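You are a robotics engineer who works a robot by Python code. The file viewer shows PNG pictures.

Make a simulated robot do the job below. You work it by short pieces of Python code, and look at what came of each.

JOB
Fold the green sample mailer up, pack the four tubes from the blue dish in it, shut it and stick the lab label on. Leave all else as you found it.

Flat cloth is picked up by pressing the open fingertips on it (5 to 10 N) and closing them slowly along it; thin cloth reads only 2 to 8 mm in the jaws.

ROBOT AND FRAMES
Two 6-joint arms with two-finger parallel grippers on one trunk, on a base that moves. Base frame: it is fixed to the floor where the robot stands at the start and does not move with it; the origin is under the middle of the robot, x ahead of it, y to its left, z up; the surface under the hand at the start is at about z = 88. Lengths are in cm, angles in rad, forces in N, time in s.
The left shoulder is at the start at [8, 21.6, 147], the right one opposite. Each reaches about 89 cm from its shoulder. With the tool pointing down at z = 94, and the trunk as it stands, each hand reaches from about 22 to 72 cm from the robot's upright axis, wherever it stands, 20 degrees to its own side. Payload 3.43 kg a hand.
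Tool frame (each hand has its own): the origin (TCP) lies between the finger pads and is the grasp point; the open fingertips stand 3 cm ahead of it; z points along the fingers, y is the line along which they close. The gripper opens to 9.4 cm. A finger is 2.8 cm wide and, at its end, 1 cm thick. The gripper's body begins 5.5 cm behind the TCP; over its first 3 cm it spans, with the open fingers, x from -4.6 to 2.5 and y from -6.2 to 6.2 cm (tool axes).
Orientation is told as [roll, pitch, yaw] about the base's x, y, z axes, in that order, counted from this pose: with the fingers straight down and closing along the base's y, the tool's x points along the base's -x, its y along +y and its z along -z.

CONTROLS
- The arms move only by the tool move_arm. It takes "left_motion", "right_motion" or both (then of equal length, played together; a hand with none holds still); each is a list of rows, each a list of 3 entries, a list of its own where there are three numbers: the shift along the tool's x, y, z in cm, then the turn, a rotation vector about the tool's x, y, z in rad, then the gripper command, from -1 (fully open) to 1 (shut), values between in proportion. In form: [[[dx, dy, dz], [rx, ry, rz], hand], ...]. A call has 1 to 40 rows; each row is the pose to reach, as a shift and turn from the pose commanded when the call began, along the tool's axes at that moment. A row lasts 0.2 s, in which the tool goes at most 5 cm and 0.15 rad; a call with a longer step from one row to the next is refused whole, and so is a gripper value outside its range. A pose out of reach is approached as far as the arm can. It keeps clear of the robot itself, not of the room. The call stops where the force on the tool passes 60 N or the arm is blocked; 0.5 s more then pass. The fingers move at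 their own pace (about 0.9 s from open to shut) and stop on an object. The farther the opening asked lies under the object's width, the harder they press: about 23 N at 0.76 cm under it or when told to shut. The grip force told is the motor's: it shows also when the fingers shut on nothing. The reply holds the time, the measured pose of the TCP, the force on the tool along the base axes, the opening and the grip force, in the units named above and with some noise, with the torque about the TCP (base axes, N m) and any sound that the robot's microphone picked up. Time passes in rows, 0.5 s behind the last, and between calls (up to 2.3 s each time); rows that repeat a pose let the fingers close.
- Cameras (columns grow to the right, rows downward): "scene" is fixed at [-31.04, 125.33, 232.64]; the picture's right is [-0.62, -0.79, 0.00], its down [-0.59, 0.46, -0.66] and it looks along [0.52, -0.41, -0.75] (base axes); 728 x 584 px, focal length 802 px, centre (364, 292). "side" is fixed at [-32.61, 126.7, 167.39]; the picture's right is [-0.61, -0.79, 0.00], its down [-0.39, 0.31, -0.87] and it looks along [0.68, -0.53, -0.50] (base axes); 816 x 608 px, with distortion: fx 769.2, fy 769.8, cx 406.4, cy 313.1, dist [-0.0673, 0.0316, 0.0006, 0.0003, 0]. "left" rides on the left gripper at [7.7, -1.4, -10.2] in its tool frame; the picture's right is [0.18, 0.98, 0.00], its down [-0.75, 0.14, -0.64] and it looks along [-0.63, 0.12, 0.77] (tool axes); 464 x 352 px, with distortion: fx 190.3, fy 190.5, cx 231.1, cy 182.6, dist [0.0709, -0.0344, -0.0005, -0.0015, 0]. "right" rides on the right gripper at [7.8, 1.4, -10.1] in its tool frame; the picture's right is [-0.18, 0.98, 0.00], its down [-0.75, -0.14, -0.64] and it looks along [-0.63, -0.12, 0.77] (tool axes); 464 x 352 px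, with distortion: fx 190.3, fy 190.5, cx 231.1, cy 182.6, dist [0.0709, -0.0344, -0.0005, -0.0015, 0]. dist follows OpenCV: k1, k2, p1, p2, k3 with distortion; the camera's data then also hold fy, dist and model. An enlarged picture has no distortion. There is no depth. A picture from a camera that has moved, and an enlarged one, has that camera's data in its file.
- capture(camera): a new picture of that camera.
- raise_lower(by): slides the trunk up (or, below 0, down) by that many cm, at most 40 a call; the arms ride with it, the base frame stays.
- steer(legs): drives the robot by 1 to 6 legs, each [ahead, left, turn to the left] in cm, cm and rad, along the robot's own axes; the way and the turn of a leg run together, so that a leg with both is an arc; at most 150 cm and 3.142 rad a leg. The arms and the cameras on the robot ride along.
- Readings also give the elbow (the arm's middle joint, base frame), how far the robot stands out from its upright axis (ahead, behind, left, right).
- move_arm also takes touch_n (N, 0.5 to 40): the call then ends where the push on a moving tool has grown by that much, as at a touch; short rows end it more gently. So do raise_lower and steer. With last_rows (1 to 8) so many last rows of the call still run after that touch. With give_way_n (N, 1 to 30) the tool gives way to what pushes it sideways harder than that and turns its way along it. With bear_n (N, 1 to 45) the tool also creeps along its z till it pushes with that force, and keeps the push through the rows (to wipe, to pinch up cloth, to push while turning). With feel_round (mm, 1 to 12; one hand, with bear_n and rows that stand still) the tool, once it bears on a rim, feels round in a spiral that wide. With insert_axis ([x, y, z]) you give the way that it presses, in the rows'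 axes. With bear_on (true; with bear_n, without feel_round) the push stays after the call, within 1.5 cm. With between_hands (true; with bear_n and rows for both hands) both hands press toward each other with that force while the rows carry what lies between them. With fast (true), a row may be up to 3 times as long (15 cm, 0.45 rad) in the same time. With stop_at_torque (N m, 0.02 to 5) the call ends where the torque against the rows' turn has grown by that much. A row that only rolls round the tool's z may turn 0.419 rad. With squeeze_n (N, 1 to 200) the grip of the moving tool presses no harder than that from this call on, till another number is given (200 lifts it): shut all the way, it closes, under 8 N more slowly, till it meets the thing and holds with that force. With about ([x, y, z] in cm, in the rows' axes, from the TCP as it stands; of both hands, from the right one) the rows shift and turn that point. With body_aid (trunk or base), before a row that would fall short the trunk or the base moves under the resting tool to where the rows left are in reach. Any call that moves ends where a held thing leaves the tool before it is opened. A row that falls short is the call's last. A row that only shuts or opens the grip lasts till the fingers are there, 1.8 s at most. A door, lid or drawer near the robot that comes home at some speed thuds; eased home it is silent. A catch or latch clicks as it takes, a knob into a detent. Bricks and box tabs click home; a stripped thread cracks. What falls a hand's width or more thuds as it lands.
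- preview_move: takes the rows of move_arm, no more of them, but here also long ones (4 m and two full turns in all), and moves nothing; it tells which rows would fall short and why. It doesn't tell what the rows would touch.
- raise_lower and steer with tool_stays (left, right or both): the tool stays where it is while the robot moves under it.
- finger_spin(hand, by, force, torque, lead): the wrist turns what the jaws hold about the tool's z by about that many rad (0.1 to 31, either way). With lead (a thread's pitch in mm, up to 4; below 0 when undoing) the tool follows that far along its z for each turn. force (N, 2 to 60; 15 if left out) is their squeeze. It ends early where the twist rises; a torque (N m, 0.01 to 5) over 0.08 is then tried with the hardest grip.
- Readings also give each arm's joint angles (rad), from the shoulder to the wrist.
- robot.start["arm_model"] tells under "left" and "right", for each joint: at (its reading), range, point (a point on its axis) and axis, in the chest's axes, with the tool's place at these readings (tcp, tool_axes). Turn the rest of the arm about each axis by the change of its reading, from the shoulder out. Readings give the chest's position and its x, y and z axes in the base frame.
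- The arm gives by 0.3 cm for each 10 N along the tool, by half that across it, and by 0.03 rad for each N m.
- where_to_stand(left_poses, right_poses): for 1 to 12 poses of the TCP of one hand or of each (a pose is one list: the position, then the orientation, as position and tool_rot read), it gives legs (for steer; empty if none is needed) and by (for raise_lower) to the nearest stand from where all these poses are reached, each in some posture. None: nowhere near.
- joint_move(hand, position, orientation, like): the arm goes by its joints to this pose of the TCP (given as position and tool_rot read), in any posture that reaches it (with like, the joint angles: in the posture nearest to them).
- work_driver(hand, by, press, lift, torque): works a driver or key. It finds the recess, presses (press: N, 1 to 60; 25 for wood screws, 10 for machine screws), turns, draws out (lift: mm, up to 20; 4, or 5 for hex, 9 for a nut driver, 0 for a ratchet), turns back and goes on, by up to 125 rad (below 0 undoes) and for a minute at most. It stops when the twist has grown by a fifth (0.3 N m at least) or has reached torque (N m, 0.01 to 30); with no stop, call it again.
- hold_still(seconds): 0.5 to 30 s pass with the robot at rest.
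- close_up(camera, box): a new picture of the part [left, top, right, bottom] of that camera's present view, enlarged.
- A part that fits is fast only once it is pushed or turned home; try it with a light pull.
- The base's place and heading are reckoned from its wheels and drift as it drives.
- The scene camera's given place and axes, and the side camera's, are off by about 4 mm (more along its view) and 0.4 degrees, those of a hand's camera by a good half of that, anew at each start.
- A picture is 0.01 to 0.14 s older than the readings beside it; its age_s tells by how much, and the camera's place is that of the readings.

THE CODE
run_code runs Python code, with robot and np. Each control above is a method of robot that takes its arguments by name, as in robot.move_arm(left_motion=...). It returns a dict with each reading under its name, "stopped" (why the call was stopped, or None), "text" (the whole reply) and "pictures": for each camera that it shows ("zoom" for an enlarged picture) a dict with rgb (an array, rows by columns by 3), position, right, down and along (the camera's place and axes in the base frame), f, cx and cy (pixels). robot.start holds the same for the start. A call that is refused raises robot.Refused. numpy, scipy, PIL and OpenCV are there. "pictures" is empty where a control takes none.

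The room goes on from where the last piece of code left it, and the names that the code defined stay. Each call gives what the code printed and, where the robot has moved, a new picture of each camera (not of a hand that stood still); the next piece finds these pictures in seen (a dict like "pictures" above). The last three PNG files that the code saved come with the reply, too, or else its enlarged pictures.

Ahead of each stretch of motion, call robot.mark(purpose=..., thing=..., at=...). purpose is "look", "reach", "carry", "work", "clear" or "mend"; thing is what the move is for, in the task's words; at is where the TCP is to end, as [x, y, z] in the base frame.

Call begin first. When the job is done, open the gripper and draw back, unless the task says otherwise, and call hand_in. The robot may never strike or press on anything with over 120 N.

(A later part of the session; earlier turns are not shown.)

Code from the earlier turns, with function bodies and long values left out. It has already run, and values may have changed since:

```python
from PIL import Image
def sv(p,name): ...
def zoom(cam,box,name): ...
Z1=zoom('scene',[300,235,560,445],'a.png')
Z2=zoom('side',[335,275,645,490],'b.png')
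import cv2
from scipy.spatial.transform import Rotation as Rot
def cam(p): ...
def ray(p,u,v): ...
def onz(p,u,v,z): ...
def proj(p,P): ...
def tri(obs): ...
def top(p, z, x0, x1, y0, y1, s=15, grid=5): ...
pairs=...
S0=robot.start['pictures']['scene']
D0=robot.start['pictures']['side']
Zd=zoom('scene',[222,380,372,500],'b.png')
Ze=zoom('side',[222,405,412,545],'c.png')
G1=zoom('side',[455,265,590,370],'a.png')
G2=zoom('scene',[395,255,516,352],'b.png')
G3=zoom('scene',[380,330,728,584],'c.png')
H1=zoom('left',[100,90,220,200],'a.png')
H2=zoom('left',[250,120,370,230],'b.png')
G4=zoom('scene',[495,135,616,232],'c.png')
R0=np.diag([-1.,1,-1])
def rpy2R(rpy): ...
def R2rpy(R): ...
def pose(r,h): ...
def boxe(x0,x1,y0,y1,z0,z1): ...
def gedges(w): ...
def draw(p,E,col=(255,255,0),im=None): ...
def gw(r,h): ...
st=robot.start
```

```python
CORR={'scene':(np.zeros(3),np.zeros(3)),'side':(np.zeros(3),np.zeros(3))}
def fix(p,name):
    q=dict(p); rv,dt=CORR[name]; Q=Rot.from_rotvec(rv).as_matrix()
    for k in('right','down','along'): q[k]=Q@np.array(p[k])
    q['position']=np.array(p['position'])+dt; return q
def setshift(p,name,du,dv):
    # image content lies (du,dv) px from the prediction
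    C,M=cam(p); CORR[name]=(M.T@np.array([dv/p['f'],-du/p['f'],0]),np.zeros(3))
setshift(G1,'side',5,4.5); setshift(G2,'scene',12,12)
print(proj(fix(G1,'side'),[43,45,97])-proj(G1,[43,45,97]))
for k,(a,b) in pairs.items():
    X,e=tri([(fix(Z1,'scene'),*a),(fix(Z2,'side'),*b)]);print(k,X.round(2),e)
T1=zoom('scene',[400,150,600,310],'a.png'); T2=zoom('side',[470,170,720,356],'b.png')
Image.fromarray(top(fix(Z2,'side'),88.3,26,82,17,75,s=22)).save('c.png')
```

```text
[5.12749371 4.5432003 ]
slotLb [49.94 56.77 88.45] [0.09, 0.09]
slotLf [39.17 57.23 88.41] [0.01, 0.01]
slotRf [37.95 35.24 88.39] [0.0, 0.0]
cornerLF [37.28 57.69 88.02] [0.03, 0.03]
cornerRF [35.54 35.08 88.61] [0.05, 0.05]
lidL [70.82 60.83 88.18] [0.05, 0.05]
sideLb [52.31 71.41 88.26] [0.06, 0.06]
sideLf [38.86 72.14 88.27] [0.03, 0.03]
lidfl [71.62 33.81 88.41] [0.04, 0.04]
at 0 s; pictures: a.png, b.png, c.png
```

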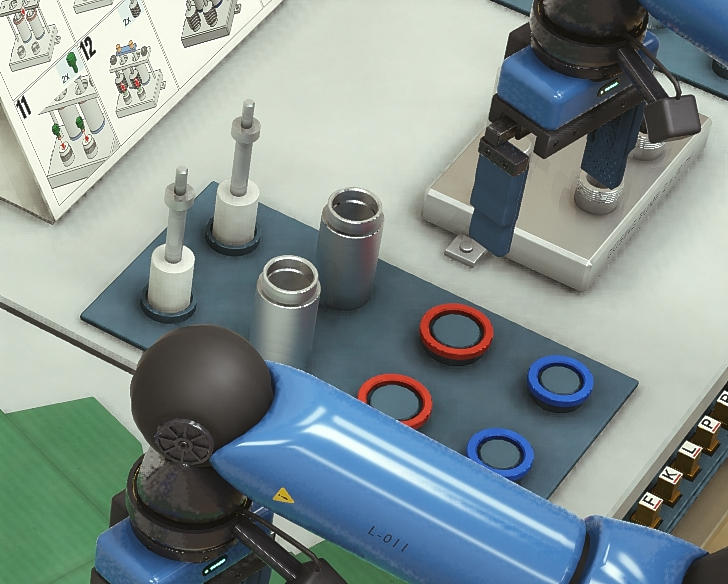

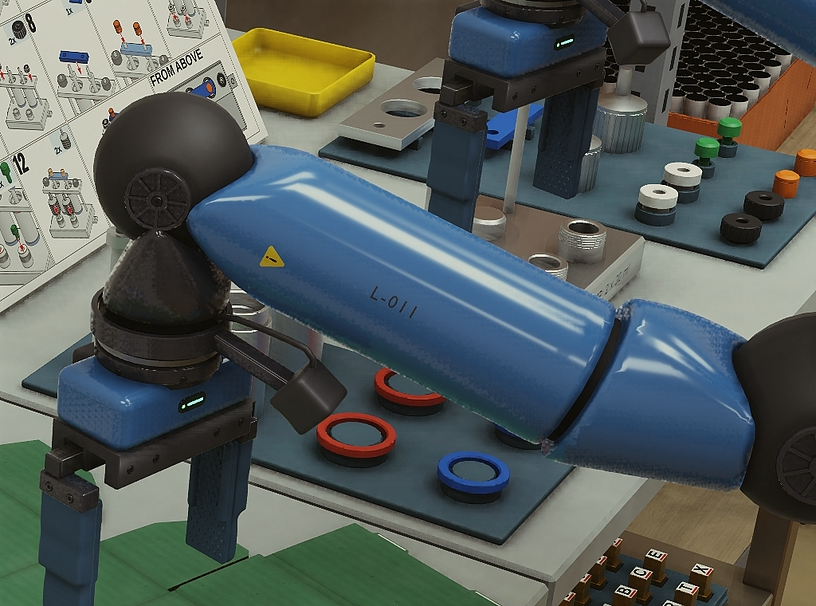

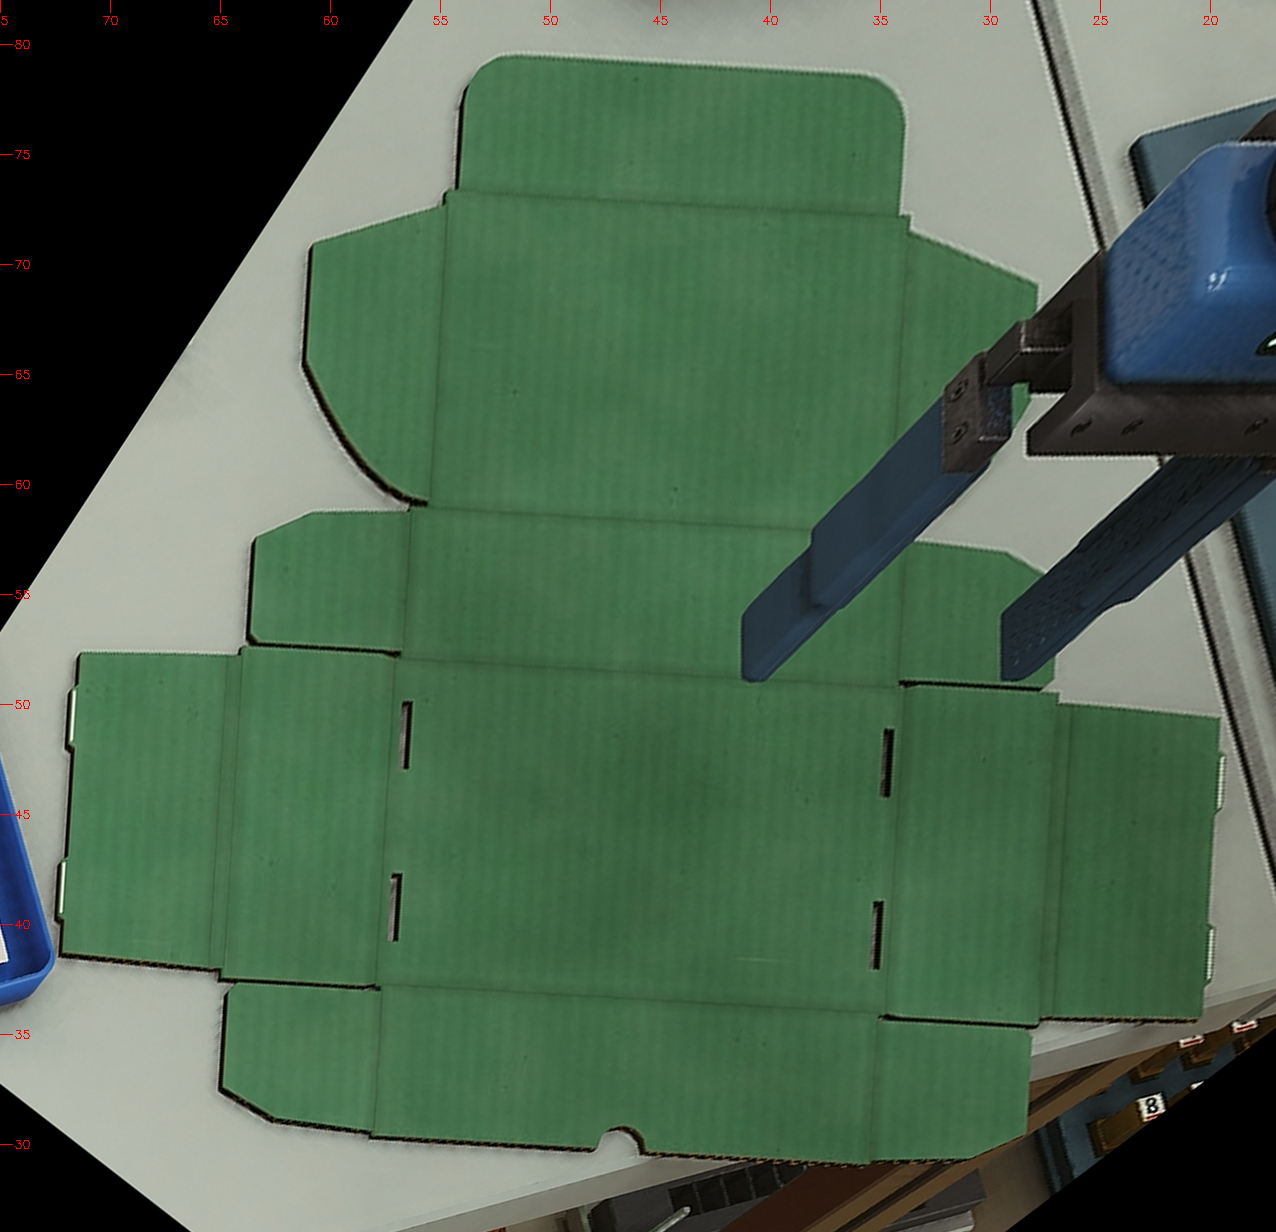

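```python
def Rz(a): return Rot.from_euler('z',a).as_matrix()
B0=np.array([44.03,45.875,88.0]); yaw0=np.radians(-3.2)
def b2(c,r): return (Rz(yaw0).T@(np.array([82-r/22,75-c/22,88])-B0))[:2].round(2)
for k,v in dict(fl=(381,986),fr=(880,1012),bl=(403,657),br=(899,686),lidc=(411,506),tuckl=(447,190),tuckr=(909,215),sl1=(394,650),sl2=(376,988),sr1=(905,690),sr2=(886,1015),o1=(241,647),o2=(222,970),s1=(227,653),s2=(211,966),i1=(80,653),i2=(64,955),ro1=(1058,693),ro2=(1039,1023),rs1=(1072,704),rs2=(1055,1017),ri1=(1220,718),ri2=(1201,1017),ftopl=(374,1135),ftopr=(870,1161),ear1=(238,984),ear2=(228,992),ear3=(223,1088),ear4=(275,1118),ear5=(374,1131),bear1=(258,642),bear2=(251,634),bear3=(256,538),bear4=(313,513),bear5=(410,511),fl0=(432,504),fl1=(400,494),fl2=(362,460),fl3=(330,410),fl4=(308,362),fl5=(315,243),fl6=(446,205),tk1=(460,188),tk2=(467,85),tk3=(505,54),tk4=(868,74),tk5=(905,110),sla=(401,702),slb=(408,768),slc=(391,874),sld=(398,940),sre=(883,729),srf=(890,796),tab1=(72,690),tab2=(69,745),tab3=(1224,755),notch=(621,1127)).items(): print(k,b2(*v))
z2=fix(Z2,'side');z1=fix(Z1,'scene');s0=fix(S0,'scene');d0=fix(D0,'side')
print('edge',[onz(z2,*uv,88).round(2) for uv in[(440,604),(585,462),(797,217)]],[onz(z1,*uv,88).round(2) for uv in[(421,583),(500,478)]],onz(s0,344,583,88),onz(d0,415,606,88))
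print('stand',tri([(s0,305,340),(d0,335,376)]),tri([(s0,243,231),(d0,262,223)]),tri([(s0,173,473),(d0,144,505)]))
zd=fix(Zd,'scene');ze=fix(Ze,'side')
for a,b in[((664,312),(775,288)),((263,47),(314,57)),((52,266),(44,250)),((460,548),(522,525))]: print('dish',tri([(zd,*a),(ze,*b)]))
t1=fix(T1,'scene');print('pist',onz(t1,168,305,88.3),onz(t1,233,240,88.3),'cyl',onz(t1,345,290,88.3),onz(t1,280,355,88.3))
for z in (96,98,100,102): print(z,onz(t1,182,170,z),onz(t1,352,203,z))
```

```text
fl [-7.5  11.41]
fr [ -7.41 -11.31]
bl [ 7.49 11.24]
br [  7.43 -11.34]
lidc [14.36 11.26]
tuckl [28.8  10.43]
tuckr [ 28.83 -10.6 ]
sl1 [ 7.79 11.67]
sl2 [-7.6  11.63]
sr1 [  7.27 -11.62]
sr2 [ -7.53 -11.59]
o1 [ 7.53 18.62]
o2 [-7.17 18.66]
s1 [ 7.23 19.24]
s2 [-7.02 19.17]
i1 [ 6.85 25.91]
i2 [-6.89 25.87]
ro1 [  7.52 -18.58]
ro2 [ -7.51 -18.55]
rs1 [  7.05 -19.24]
rs2 [ -7.19 -19.26]
ri1 [  6.8  -25.99]
ri2 [ -6.82 -25.89]
ftopl [-14.28  11.35]
ftopr [-14.2  -11.23]
ear1 [-7.77 17.9 ]
ear2 [-8.16 18.33]
ear3 [-12.53  18.32]
ear4 [-13.76  15.88]
ear5 [-14.09  11.36]
bear1 [ 7.8  17.86]
bear2 [ 8.15 18.2 ]
bear3 [12.52 18.22]
bear4 [13.8  15.69]
bear5 [14.13 11.3 ]
fl0 [14.51 10.31]
fl1 [14.88 11.79]
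fl2 [16.33 13.6 ]
fl3 [18.52 15.18]
fl4 [20.64 16.3 ]
fl5 [26.06 16.29]
fl6 [28.11 10.44]
tk1 [28.92  9.85]
tk2 [33.61  9.79]
tk3 [35.12  8.14]
tk4 [35.13 -8.38]
tk5 [ 33.59 -10.15]
sla [ 5.44 11.22]
slb [ 2.47 10.73]
slc [-2.39 11.24]
sld [-5.37 10.75]
sre [  5.44 -10.72]
srf [  2.42 -11.21]
tab1 [ 5.15 26.18]
tab2 [ 2.65 26.18]
tab3 [  5.13 -26.27]
notch [-13.29   0.16]
edge [array([24.95, 64.27, 88.  ]), array([28.39, 48.69, 88.  ]), array([37.87, 15.74, 88.  ])] [array([25.89, 58.51, 88.  ]), array([29.  , 47.54, 88.  ])] [16.42922607 93.16171694 88.        ] [17.71503111 86.38198527 88.        ]
stand (array([67.17993394, 65.97927891, 87.32857999]), [0.05, 0.05]) (array([ 81.27766202,  70.39970538, 113.99340775]), [0.09, 0.09]) (array([ 55.13164855, 106.78173021,  88.47881192]), [0.0, 0.0])
dish (array([36.61152007, 73.96058029, 90.04129321]), [0.1, 0.1])
dish (array([58.62241063, 79.47952092, 89.28521768]), [0.06, 0.06])
dish (array([54.80951683, 92.82278514, 89.31075804]), [0.05, 0.05])
dish (array([33.47569128, 86.72751957, 89.18030914]), [0.15, 0.15])
pist [72.52248447 17.87573727 88.3       ] [74.61688373  9.71668554 88.3       ] cyl [65.90830144  6.99609056 88.3       ] [64.02743067 15.08049214 88.3       ]
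96 [76.4309158  13.82872466 96.        ] [66.65119092  6.8869251  96.        ]
98 [74.85786375 15.46076909 98.        ] [65.22128473  8.62057667 98.        ]
100 [ 73.28481171  17.09281352 100.        ] [ 63.79137854  10.35422823 100.        ]
102 [ 71.71175966  18.72485795 102.        ] [ 62.36147235  12.08787979 102.        ]
at 0 s; pictures: none, as the robot has not moved
```

```python
def topf(p,O,yaw,z,a0,a1,b0,b1,s=15,grid=5):
    bs=b1-np.arange(int((b1-b0)*s))/s; as_=a1-np.arange(int((a1-a0)*s))/s
    Bb,Aa=np.meshgrid(bs,as_); P=np.stack([Aa,Bb,np.zeros_like(Aa)],-1)@Rz(yaw).T+np.array([O[0],O[1],z])
    uv=proj(p,P).astype(np.float32)
    im=cv2.remap(np.ascontiguousarray(p['rgb']),uv[...,0],uv[...,1],cv2.INTER_CUBIC)
    C,M=cam(p); q=(P-C)@M.T; im[(q[...,2]<0)|(np.hypot(q[...,0],q[...,1])>1.6*q[...,2])]=0
    for x in range(int(np.ceil(a0/grid)*grid),int(a1)+1,grid):
        r=int(round((a1-x)*s)); cv2.line(im,(0,r),(12,r),(255,0,0),1); cv2.putText(im,str(x),(14,r+4),0,0.4,(255,0,0),1)
        for y in range(int(np.ceil(b0/grid)*grid),int(b1)+1,grid):
            c=int(round((b1-y)*s)); cv2.drawMarker(im,(c,r),(255,0,0),cv2.MARKER_CROSS,5,1)
    for y in range(int(np.ceil(b0/grid)*grid),int(b1)+1,grid):
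        c=int(round((b1-y)*s)); cv2.line(im,(c,0),(c,12),(255,0,0),1); cv2.putText(im,str(y),(c-8,24),0,0.4,(255,0,0),1)
    return im
TO=np.array([29.3,46,88.]); TY=np.radians(15)
E1=fix(zoom('side',[400,330,680,608],'a.png'),'side'); E2=fix(zoom('scene',[320,290,640,584],'a.png'),'scene')
Image.fromarray(np.vstack([topf(E1,TO,TY,88,-8,8,-36,42,s=16),topf(E2,TO,TY,88,-8,8,-36,42,s=16)])).save('a.png')
Image.fromarray(topf(s0,TO,TY,88,-12,70,-55,55,s=10)).save('b.png')

from scipy.optimize import least_squares
AM=robot.start['arm_model']
def fk(h,q):
    m=AM[h]; R=np.eye(3); t=np.zeros(3); pts=[]
    for i in range(7):
        p=np.array(m['point'][i]); pts.append(R@p+t)
        ax=np.array(m['axis'][i]); 
        if np.linalg.norm(ax)<.5: continue
        Q=Rot.from_rotvec(ax/np.linalg.norm(ax)*(q[i]-m['at'][i])).as_matrix()
        t=R@(p-Q@p)+t; R=R@Q
    return R@np.array(m['tcp'])+t, R@np.array(m['tool_axes']).T, pts
def ik(h,P,R,chest,head,q0):
    Pc=Rz(head).T@(P-chest); Rc=Rz(head).T@R; idx=[0,1,3,4,5,6]
    rg=np.array(AM[h]['range'])[idx]
    def full(x): q=np.zeros(7); q[idx]=x; return q
    def f(x):
        p,r,_=fk(h,full(x)); return np.r_[p-Pc,20*Rot.from_matrix(r@Rc.T).as_rotvec()]
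    s=least_squares(f,np.clip(np.array(q0)[idx],rg[:,0]+1e-3,rg[:,1]-1e-3),bounds=(rg[:,0],rg[:,1]),xtol=1e-5,ftol=1e-6)
    q=full(s.x); pts=[Rz(head)@p+chest for p in fk(h,q)[2]]
    return q,np.linalg.norm(s.fun),pts
for h in('left','right'): print(fk(h,st[h+'_joint angles'])[0]+st['chest position'],st[h+'_position'])
```

```text
[43.09986073 44.81791693 99.94352954] [43.16, 44.86, 99.96]
[ 52.97612296   3.96923262 106.52284331] [53.07, 4.08, 106.54]
at 0 s; pictures: a.png, b.png
```

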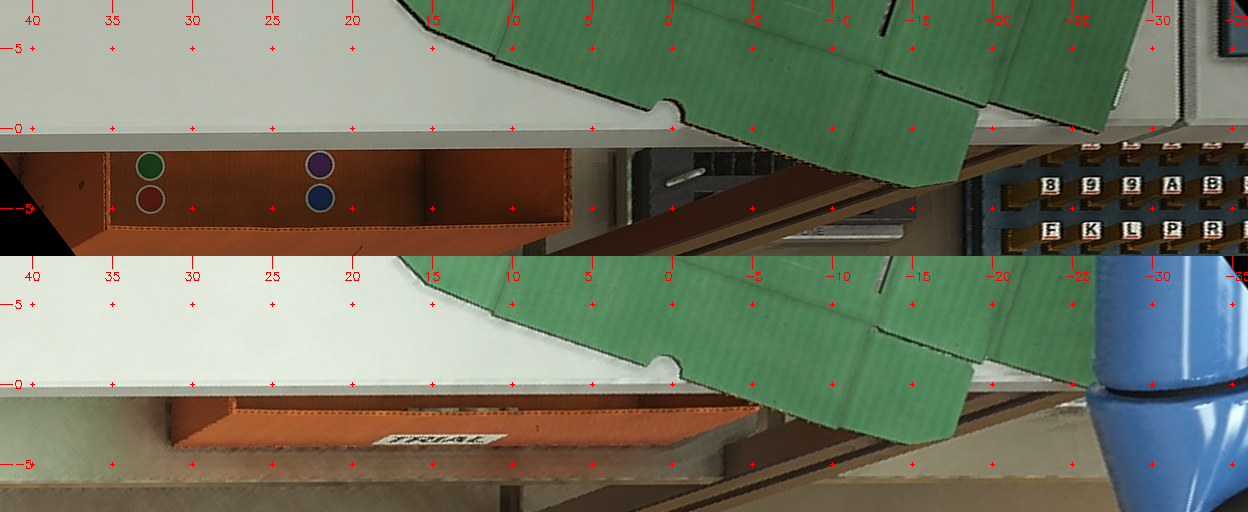

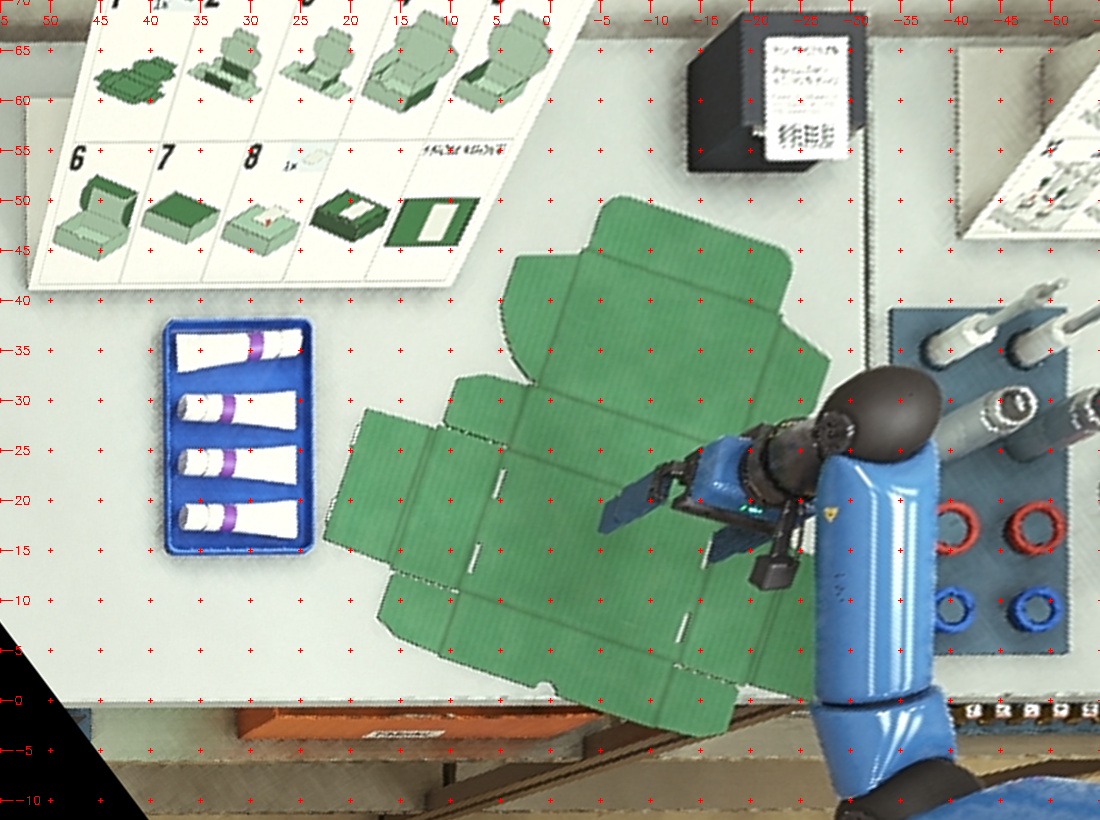

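```python
TY=np.radians(15.5); RT=Rz(TY)
def T2W(p): return TO+RT@np.array(p,float)
def W2T(P): return RT.T@(np.array(P,float)-TO)
def Rx(a): return Rot.from_euler('x',a).as_matrix()
def Ry(a): return Rot.from_euler('y',a).as_matrix()
rad=np.radians
def nrm(v): v=np.array(v,float); return v/np.linalg.norm(v)
def zx(z,x):
    z=nrm(z); x=np.array(x,float); x=nrm(x-z*(x@z)); return np.array([x,np.cross(z,x),z]).T
print(W2T(B0))
c,s=np.cos,np.sin
keys={
 'Rpinch':('right',[-3.4,-8.9,0.2],zx([1,0,-.05],[0,-1,0])),
 'RpinchIn':('right',[-3.4,-8.9,0.2],zx([1,0,-.05],[0,1,0])),
 'Rlift':('right',[-7,-12.5,18],zx([.9,.3,-.37],[0,-1,0])),
 'Rlow':('right',[-10.2,-12.8,0.2],zx([.95,.32,-.05],[0,-1,0])),
 'Rhold':('right',[2,-6,3],zx([.7,0,-.7],[-1,0,0])),
 'RholdV':('right',[4,-6,3],zx([.2,0,-1],[-1,0,0])),
 'Lfork':('left',[27,10,7],zx([0,-.87,-.5],[-1,0,0])),
 'Lfork2':('left',[26,10,7],zx([.3,-.87,-.5],[-1,0,0])),
 'Lfork90':('left',[12,12,14],zx([.5,-.87,0],[0,0,-1])),
 'Lfork120':('left',[5,12,12],zx([.4,-.87,.25],[0,0,-1])),
 'Lfront':('left',[-9,5,1],zx([.7,0,-.7],[-1,0,0])),
 'Lside':('left',[-3,13,1],zx([.7,0,-.7],[-1,0,0])),
 'Lroll':('left',[5,12,15],zx([.25,0,-1],[-1,0,0])),
 'LrollV':('left',[5,8,9],zx([0,0,-1],[-1,0,0])),
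 'Lear':('left',[13,16,6],zx([0,-.7,-.7],[-1,0,0])),
 'Ltube':('left',[35,30,4],zx([0,0,-1],[-1,0,0])),
 'Ltubeup':('left',[5,5,13],zx([0,0,-1],[-1,0,0])),
}
for D,cz in[(38,147),(38,137),(42,147),(42,137),(42,130),(46,137),(46,130)]:
    chest=T2W([-D,-3,cz-88]); out=[]
    for k,(h,p,R) in keys.items():
        best=None
        for q0 in([0,.2,0,1.7,0,-1.5,0],[0,0,0,1.2,1.2,-.8,0],[0,0,0,1.2,-1.2,-.8,0],[0,-.3,0,1.,0,.8,0]):
            q,e,pts=ik(h,T2W(p),RT@R,chest,TY,q0)
            if best is None or e<best[1]-1e-2: best=(q,e,pts)
            if e<.01: break
        out.append(f"{k}:{best[1]:.1f}")
        if (D,cz)==(42,137): print('   ',k,best[0].round(2),'elbow',W2T(best[2][3]).round(0))
    print(D,cz,' '.join(out))
```

```text
[14.16087178 -4.05687509  0.        ]
38 147 Rpinch:0.0 RpinchIn:0.0 Rlift:0.0 Rlow:0.0 Rhold:0.0 RholdV:0.0 Lfork:2.1 Lfork2:0.0 Lfork90:0.0 Lfork120:0.0 Lfront:0.0 Lside:0.0 Lroll:0.0 LrollV:0.0 Lear:0.0 Ltube:4.6 Ltubeup:0.1
38 137 Rpinch:0.0 RpinchIn:0.0 Rlift:1.5 Rlow:0.0 Rhold:0.0 RholdV:0.0 Lfork:0.0 Lfork2:0.0 Lfork90:0.0 Lfork120:0.0 Lfront:0.0 Lside:0.0 Lroll:2.7 LrollV:3.5 Lear:0.0 Ltube:1.5 Ltubeup:5.6
42 147 Rpinch:0.0 RpinchIn:0.0 Rlift:0.0 Rlow:0.0 Rhold:0.0 RholdV:0.0 Lfork:4.4 Lfork2:0.6 Lfork90:0.0 Lfork120:0.0 Lfront:0.0 Lside:0.0 Lroll:0.0 LrollV:0.0 Lear:0.0 Ltube:7.3 Ltubeup:0.0
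    Rpinch [-1.   -0.4   0.    1.67 -1.7  -1.01  0.32] elbow [-40. -33.  14.]
    RpinchIn [-1.   -0.4   0.    1.67  1.44  1.01  0.32] elbow [-40. -33.  14.]
    Rlift [-0.6  -0.7   0.    2.57 -0.42 -0.7  -1.02] elbow [-51. -36.  19.]
    Rlow [-0.87 -0.68  0.    1.8   1.    0.66 -2.41] elbow [-47. -40.  19.]
    Rhold [-0.71 -0.19  0.    2.03 -0.51 -1.23  0.73] elbow [-36. -27.  13.]
    RholdV [-0.5   0.13  0.    1.86 -0.1  -1.82  0.47] elbow [-27. -21.  14.]
    Lfork [ 0.15  0.99  0.    0.22  1.03 -1.49 -0.38] elbow [-2. 23. 32.]
    Lfork2 [ 0.16  0.59  0.    0.97  1.07 -1.41 -0.09] elbow [-11.  22.  21.]
    Lfork90 [ 0.3   0.05  0.    1.67  1.54 -1.36 -1.42] elbow [-29.  20.  13.]
    Lfork120 [ 0.36 -0.06  0.    1.57  1.83 -1.52 -1.65] elbow [-33.  19.  13.]
    Lfront [-0.91 -0.52  0.    2.2  -0.64 -1.21  1.  ] elbow [-43.  30.  16.]
    Lside [-0.32 -0.51  0.    2.19 -0.28 -0.94  0.4 ] elbow [-48.  23.  16.]
    Lroll [-0.19  0.11  0.    2.23 -0.05 -2.01  0.16] elbow [-26.  17.  13.]
    LrollV [-0.26  0.16  0.    1.97  0.   -2.01  0.26] elbow [-25.  16.  14.]
    Lear [ 0.25  0.38  0.    1.43  0.81 -1.91 -0.  ] elbow [-18.  23.  17.]
    Ltube [ 0.16  1.12  0.    0.22  0.   -1.19 -0.16] elbow [-0. 24. 36.]
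    Ltubeup [-0.33  0.18  0.    2.03  0.   -2.01  0.33] elbow [-24.  15.  14.]
42 137 Rpinch:0.0 RpinchIn:0.0 Rlift:0.7 Rlow:0.0 Rhold:0.0 RholdV:0.0 Lfork:0.7 Lfork2:0.0 Lfork90:0.0 Lfork120:0.0 Lfront:0.0 Lside:0.0 Lroll:2.4 LrollV:3.1 Lear:0.0 Ltube:4.2 Ltubeup:5.1
42 130 Rpinch:0.0 RpinchIn:0.0 Rlift:5.6 Rlow:0.0 Rhold:0.0 RholdV:0.4 Lfork:0.0 Lfork2:0.0 Lfork90:0.0 Lfork120:0.0 Lfront:0.0 Lside:0.0 Lroll:6.0 LrollV:6.8 Lear:0.8 Ltube:2.7 Ltubeup:8.8
46 137 Rpinch:0.0 RpinchIn:0.0 Rlift:0.0 Rlow:0.0 Rhold:0.0 RholdV:0.0 Lfork:3.2 Lfork2:0.0 Lfork90:0.0 Lfork120:0.0 Lfront:0.0 Lside:0.0 Lroll:1.8 LrollV:2.3 Lear:0.0 Ltube:7.0 Ltubeup:4.4
46 130 Rpinch:0.0 RpinchIn:0.0 Rlift:4.2 Rlow:0.0 Rhold:0.0 RholdV:0.0 Lfork:1.3 Lfork2:0.0 Lfork90:0.0 Lfork120:0.0 Lfront:0.0 Lside:0.0 Lroll:5.4 LrollV:6.2 Lear:0.0 Ltube:5.4 Ltubeup:8.1
at 0 s; pictures: none, as the robot has not moved
```

```python
def leg_to(r,goal,head):
    x,y,h=r['robot x, y, heading']; d=Rz(h).T@np.array([goal[0]-x,goal[1]-y,0]); th=head-h
    V=np.eye(2) if abs(th)<1e-4 else np.array([[np.sin(th),-(1-np.cos(th))],[1-np.cos(th),np.sin(th)]])/th
    a=np.linalg.solve(V,d[:2]); return [float(a[0]),float(a[1]),float(th)]
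lg=leg_to({'robot x, y, heading':[0,0,0]},T2W([-40,-3,0]),TY); print(lg)
robot.mark(purpose='reach',thing='green sample mailer',at=[float(v) for v in T2W([13,1,18.5])])
r=robot.steer(legs=[lg]); print(r['text']); last=r
```

```text
[-4.006776399147473, 33.36370862495667, 0.27052603405912107]
clock: 2.9
left_position: [22.21, 86.37, 100.0]
left_tool_rot: [0.004, 0.0, 0.257]
left_ft_force: [1.4, -0.5, -0.6]
left_torque: [0.02, 0.0, 0.01]
left_width: 9.41
left_grip_force: 0.1
left_joint angles: [0.586, 0.213, 0.0, 1.731, 0.0, -1.946, -0.586]
left_elbow: [1.55, 63.5, 112.09]
right_position: [42.18, 49.39, 106.53]
right_tool_rot: [0.001, 0.0, 0.257]
right_ft_force: [1.1, -0.3, 0.9]
right_torque: [0.02, 0.0, -0.01]
right_width: 9.41
right_grip_force: 0.0
right_joint angles: [-0.517, 0.522, 0.0, 1.47, 0.0, -1.993, 0.517]
right_elbow: [19.92, 28.33, 117.33]
trunk travel left (down, up): [-80.1, 3.9]
robot x, y, heading: [-8.25, 32.32, 0.258]
stands out: [58.4, 37.2, 50.9, 32.3]
chest position: [-8.06, 31.93, 146.83]
chest axes: [[0.9671, 0.2545, -0.0006], [-0.2545, 0.9671, 0.0017], [0.001, -0.0015, 1.0]]
at 3 s; pictures: scene, right, left, side
```

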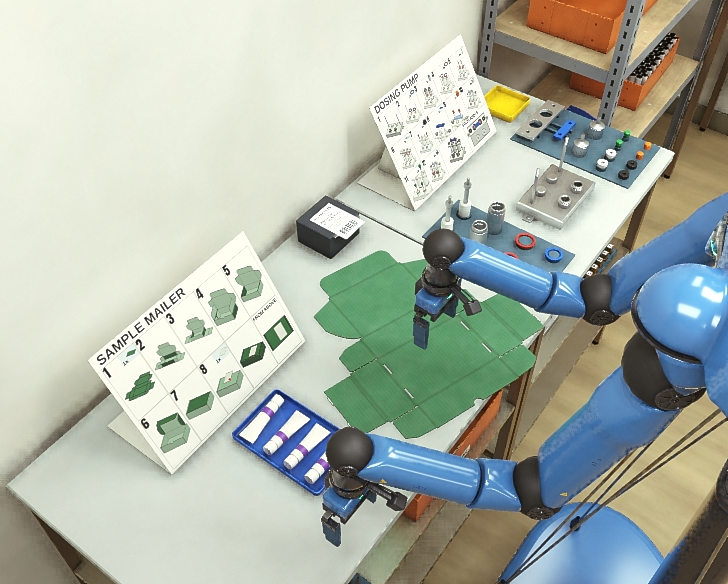

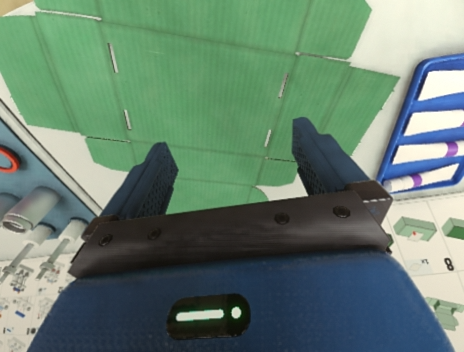

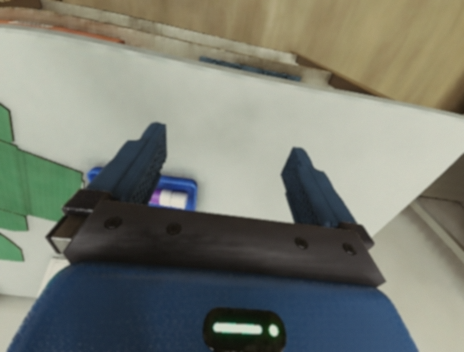

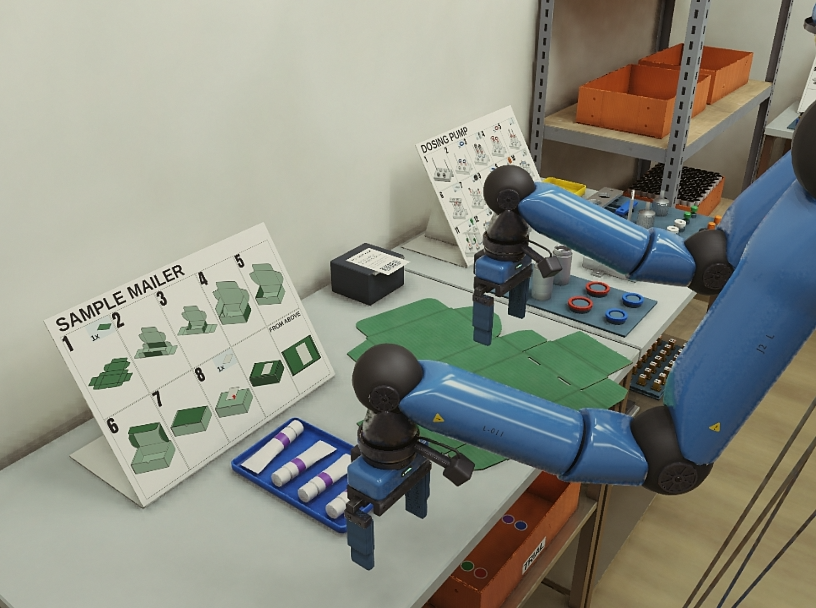

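```python
def hinge(p,ax,a):
    T=np.eye(4); Q=Rot.from_rotvec(np.array(ax,float)*a).as_matrix(); T[:3,:3]=Q; T[:3,3]=np.array(p)-Q@np.array(p); return T
HW=0.15
def blank(A={}):
    g=lambda k:rad(A.get(k,0)); P={}; I=np.eye(4)
    P['base']=(I,[(-7.45,-11.6),(7.45,-11.6),(7.45,11.6),(-7.45,11.6)])
    F=hinge([-7.45,0,HW],[0,1,0],g('F')); P['F']=(F,[(-7.45,-11.32),(-7.45,11.32),(-14.25,11.32),(-14.25,-11.32)])
    K=hinge([7.45,0,HW],[0,-1,0],g('K')); P['K']=(K,[(7.45,-11.32),(7.45,11.32),(14.36,11.32),(14.36,-11.32)])
    L=K@hinge([14.36,0,HW],[0,-1,0],g('L')); P['L']=(L,[(14.36,-10.5),(14.36,10.5),(28.8,10.5),(28.8,-10.5)])
    P['T']=(L@hinge([28.8,0,HW],[0,-1,0],g('T')),[(28.8,-10),(28.8,10),(33.6,9.95),(34.7,9.4),(35.13,8.25),(35.13,-8.25),(34.7,-9.4),(33.6,-9.95)])
    for n,s in(('l',1),('r',-1)):
        m=lambda pts:[(u,s*v) for u,v in pts]
        ear=[(7.8,11.32),(7.8,17.9),(8.15,18.28),(12.52,18.28),(13.8,15.8),(14.1,11.32)]
        P['Ke'+n]=(K@hinge([0,s*11.32,HW],[s,0,0],g('Ke'+n)),m(ear))
        P['Fe'+n]=(F@hinge([0,s*11.32,HW],[s,0,0],g('Fe'+n)),m([(-u,v) for u,v in ear]))
        P['D'+n]=(L@hinge([0,s*10.5,HW],[s,0,0],g('D'+n)),m([(14.55,10.5),(14.88,11.79),(16.33,13.6),(18.52,15.18),(20.64,16.3),(26.06,16.3),(28.1,10.5)]))
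        O=hinge([0,s*11.6,HW],[s,0,0],g('O'+n)); P['O'+n]=(O,m([(-7.5,11.6),(7.5,11.6),(7.5,18.6),(-7.5,18.6)]))
        S=O@hinge([0,s*18.6,HW],[s,0,0],g('I'+n)/2); P['S'+n]=(S,m([(-7.12,18.6),(7.12,18.6),(7.12,19.25),(-7.12,19.25)]))
        P['I'+n]=(S@hinge([0,s*19.25,HW],[s,0,0],g('I'+n)/2),m([(-7.12,19.25),(7.12,19.25),(6.85,25.9),(5.4,25.9),(5.15,26.25),(2.65,26.25),(2.4,25.9),(-2.4,25.9),(-2.65,26.25),(-5.15,26.25),(-5.4,25.9),(-6.85,25.9)]))
    return P
def bedges(O,R,A={},w=0.3,only=None):
    E=[]
    for k,(T,pts) in blank(A).items():
        if only and k not in only: continue
        X=np.array([[u,v,w,1] for u,v in pts])@T.T; X=X[:,:3]@R.T+O
        E+=[(X[i],X[(i+1)%len(X)]) for i in range(len(X))]
    for su in(1,-1):
        for sv_ in(1,-1):
            X=np.array([[su*2.4,sv_*10.73,.3],[su*5.4,sv_*10.73,.3],[su*5.4,sv_*11.22,.3],[su*2.4,sv_*11.22,.3]])@R.T+O
            E+=[(X[i],X[(i+1)%4]) for i in range(4)]
    return E
def zat(name,P,half):
    p=fix(robot.start['pictures'][name],name); u,v=proj(p,P); H,W=p['rgb'].shape[:2]; hh=half*H/W
    u=min(max(u,half),W-half); v=min(max(v,hh),H-hh)
    return fix(robot.close_up(camera=name,box=[int(u-half),int(v-hh),int(u+half),int(v+hh)])['pictures']['zoom'],name)
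ims=[]; CAL=[]
for name in('side','scene'):
    row=[]
    for h in('left','right'):
        p=zat(name,pose(last,h)[0],66 if name=='side' else 60); CAL.append(p); row.append(draw(p,gw(last,h)))
    Image.fromarray(np.hstack(row)).save(name+'.png')
p=dict(seen['right']); 
def up(p,k):
    q=dict(p); q['rgb']=cv2.resize(p['rgb'],None,fx=k,fy=k,interpolation=cv2.INTER_CUBIC); q['f']=p['f']*k
    if 'fy' in p: q['fy']=p['fy']*k
    q['cx']=(p['cx']+.5)*k-.5; q['cy']=(p['cy']+.5)*k-.5; return q
E=bedges(B0,Rz(yaw0),only=['base','K','F','Ol','Or','Il','Ir'])
Image.fromarray(draw(up(p,3),E+gw(last,'right'),(255,0,0))).save('c.png')
```

```text
at 3 s; pictures: side.png, scene.png, c.png
```

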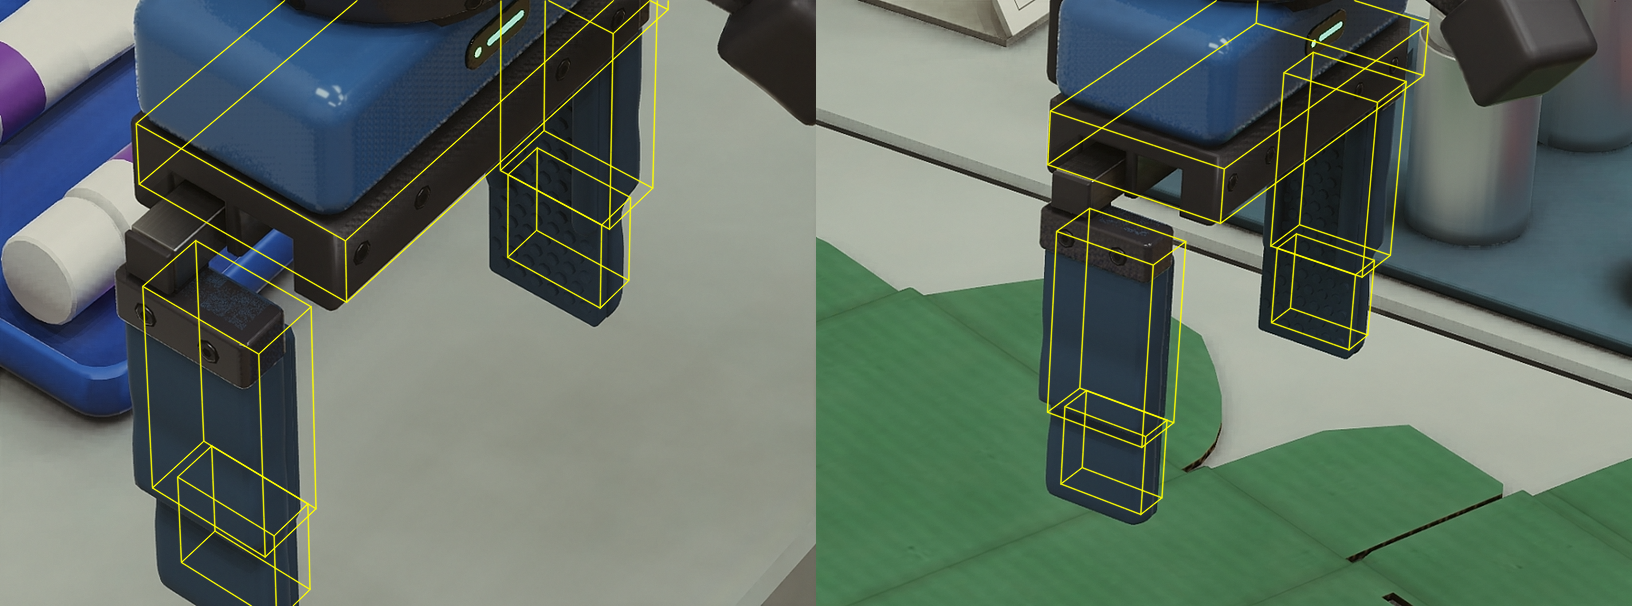

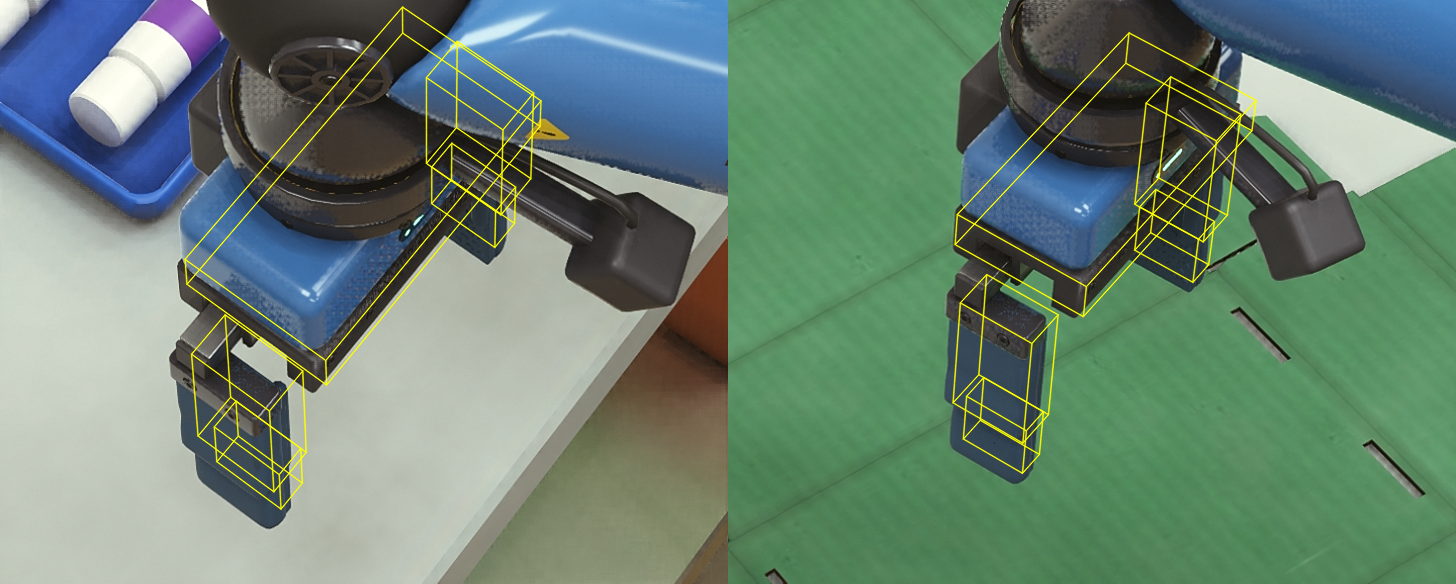

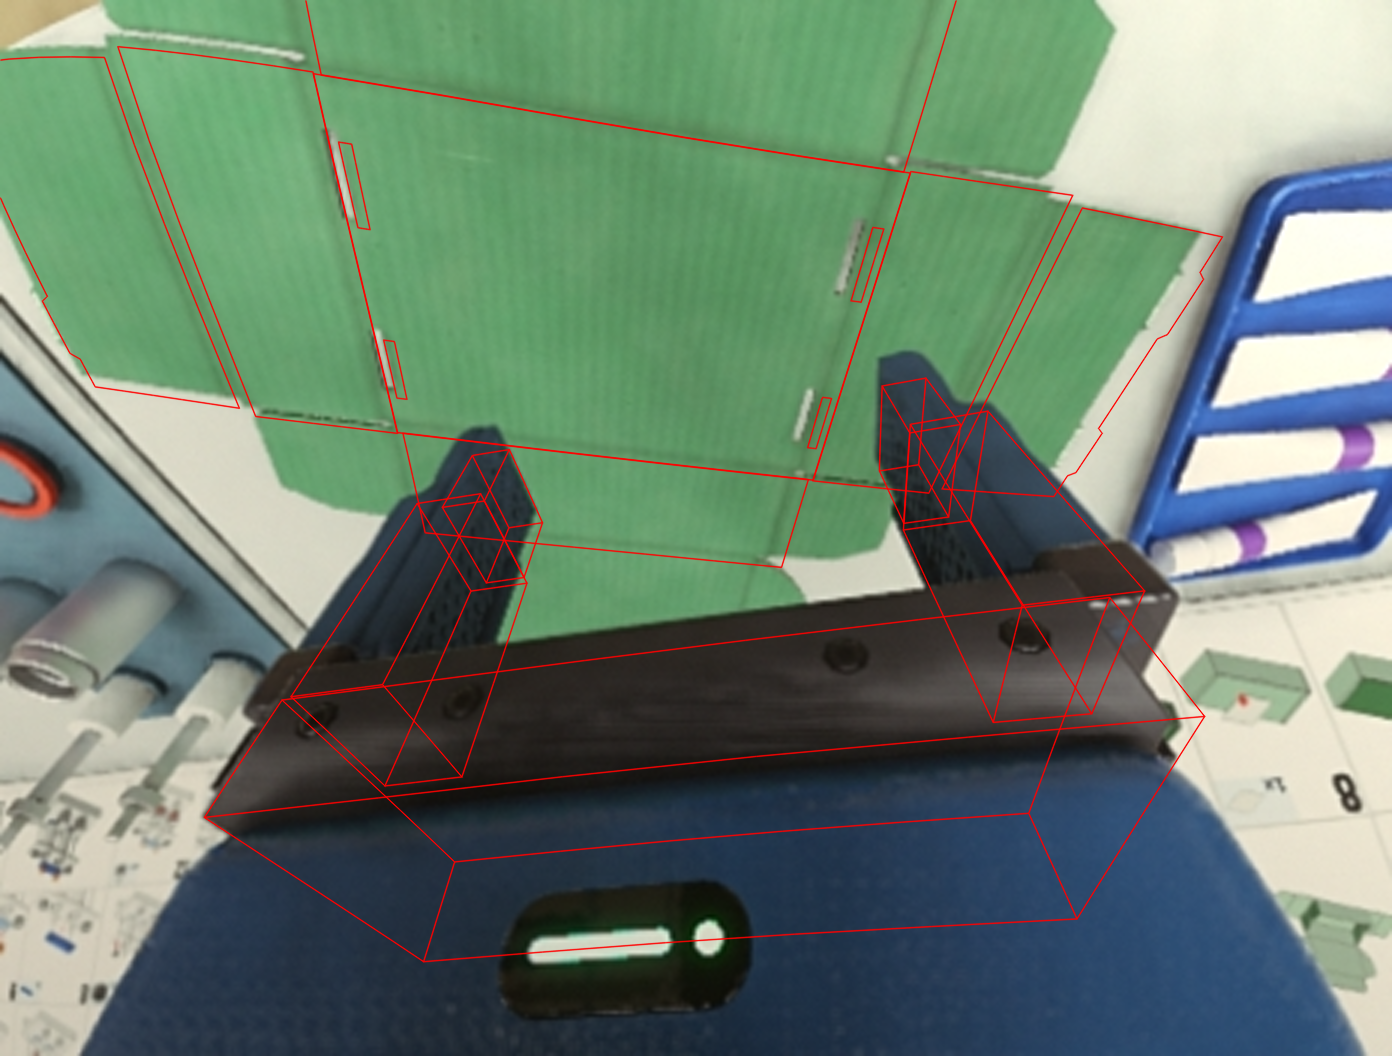

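```python
def rz(camn,box): return robot.close_up(camera=camn,box=box)['pictures']['zoom']
K1=rz('right',[70,0,250,190]); K2=rz('right',[220,20,400,190]); K3=rz('right',[120,120,210,200]); K4=rz('right',[260,100,350,180])
def sav(name,*ims,k=1):
    im=np.hstack([i['rgb'] if isinstance(i,dict) else i for i in ims])
    if k!=1: im=cv2.resize(im,None,fx=k,fy=k,interpolation=cv2.INTER_CUBIC)
    Image.fromarray(im).save(name)
sav('a.png',K1,K2,k=1.5); sav('b.png',K3,K4,k=1.5); sav('c.png',up(robot.start['pictures']['left'],3))
```

```text
at 3 s; pictures: a.png, b.png, c.png
```

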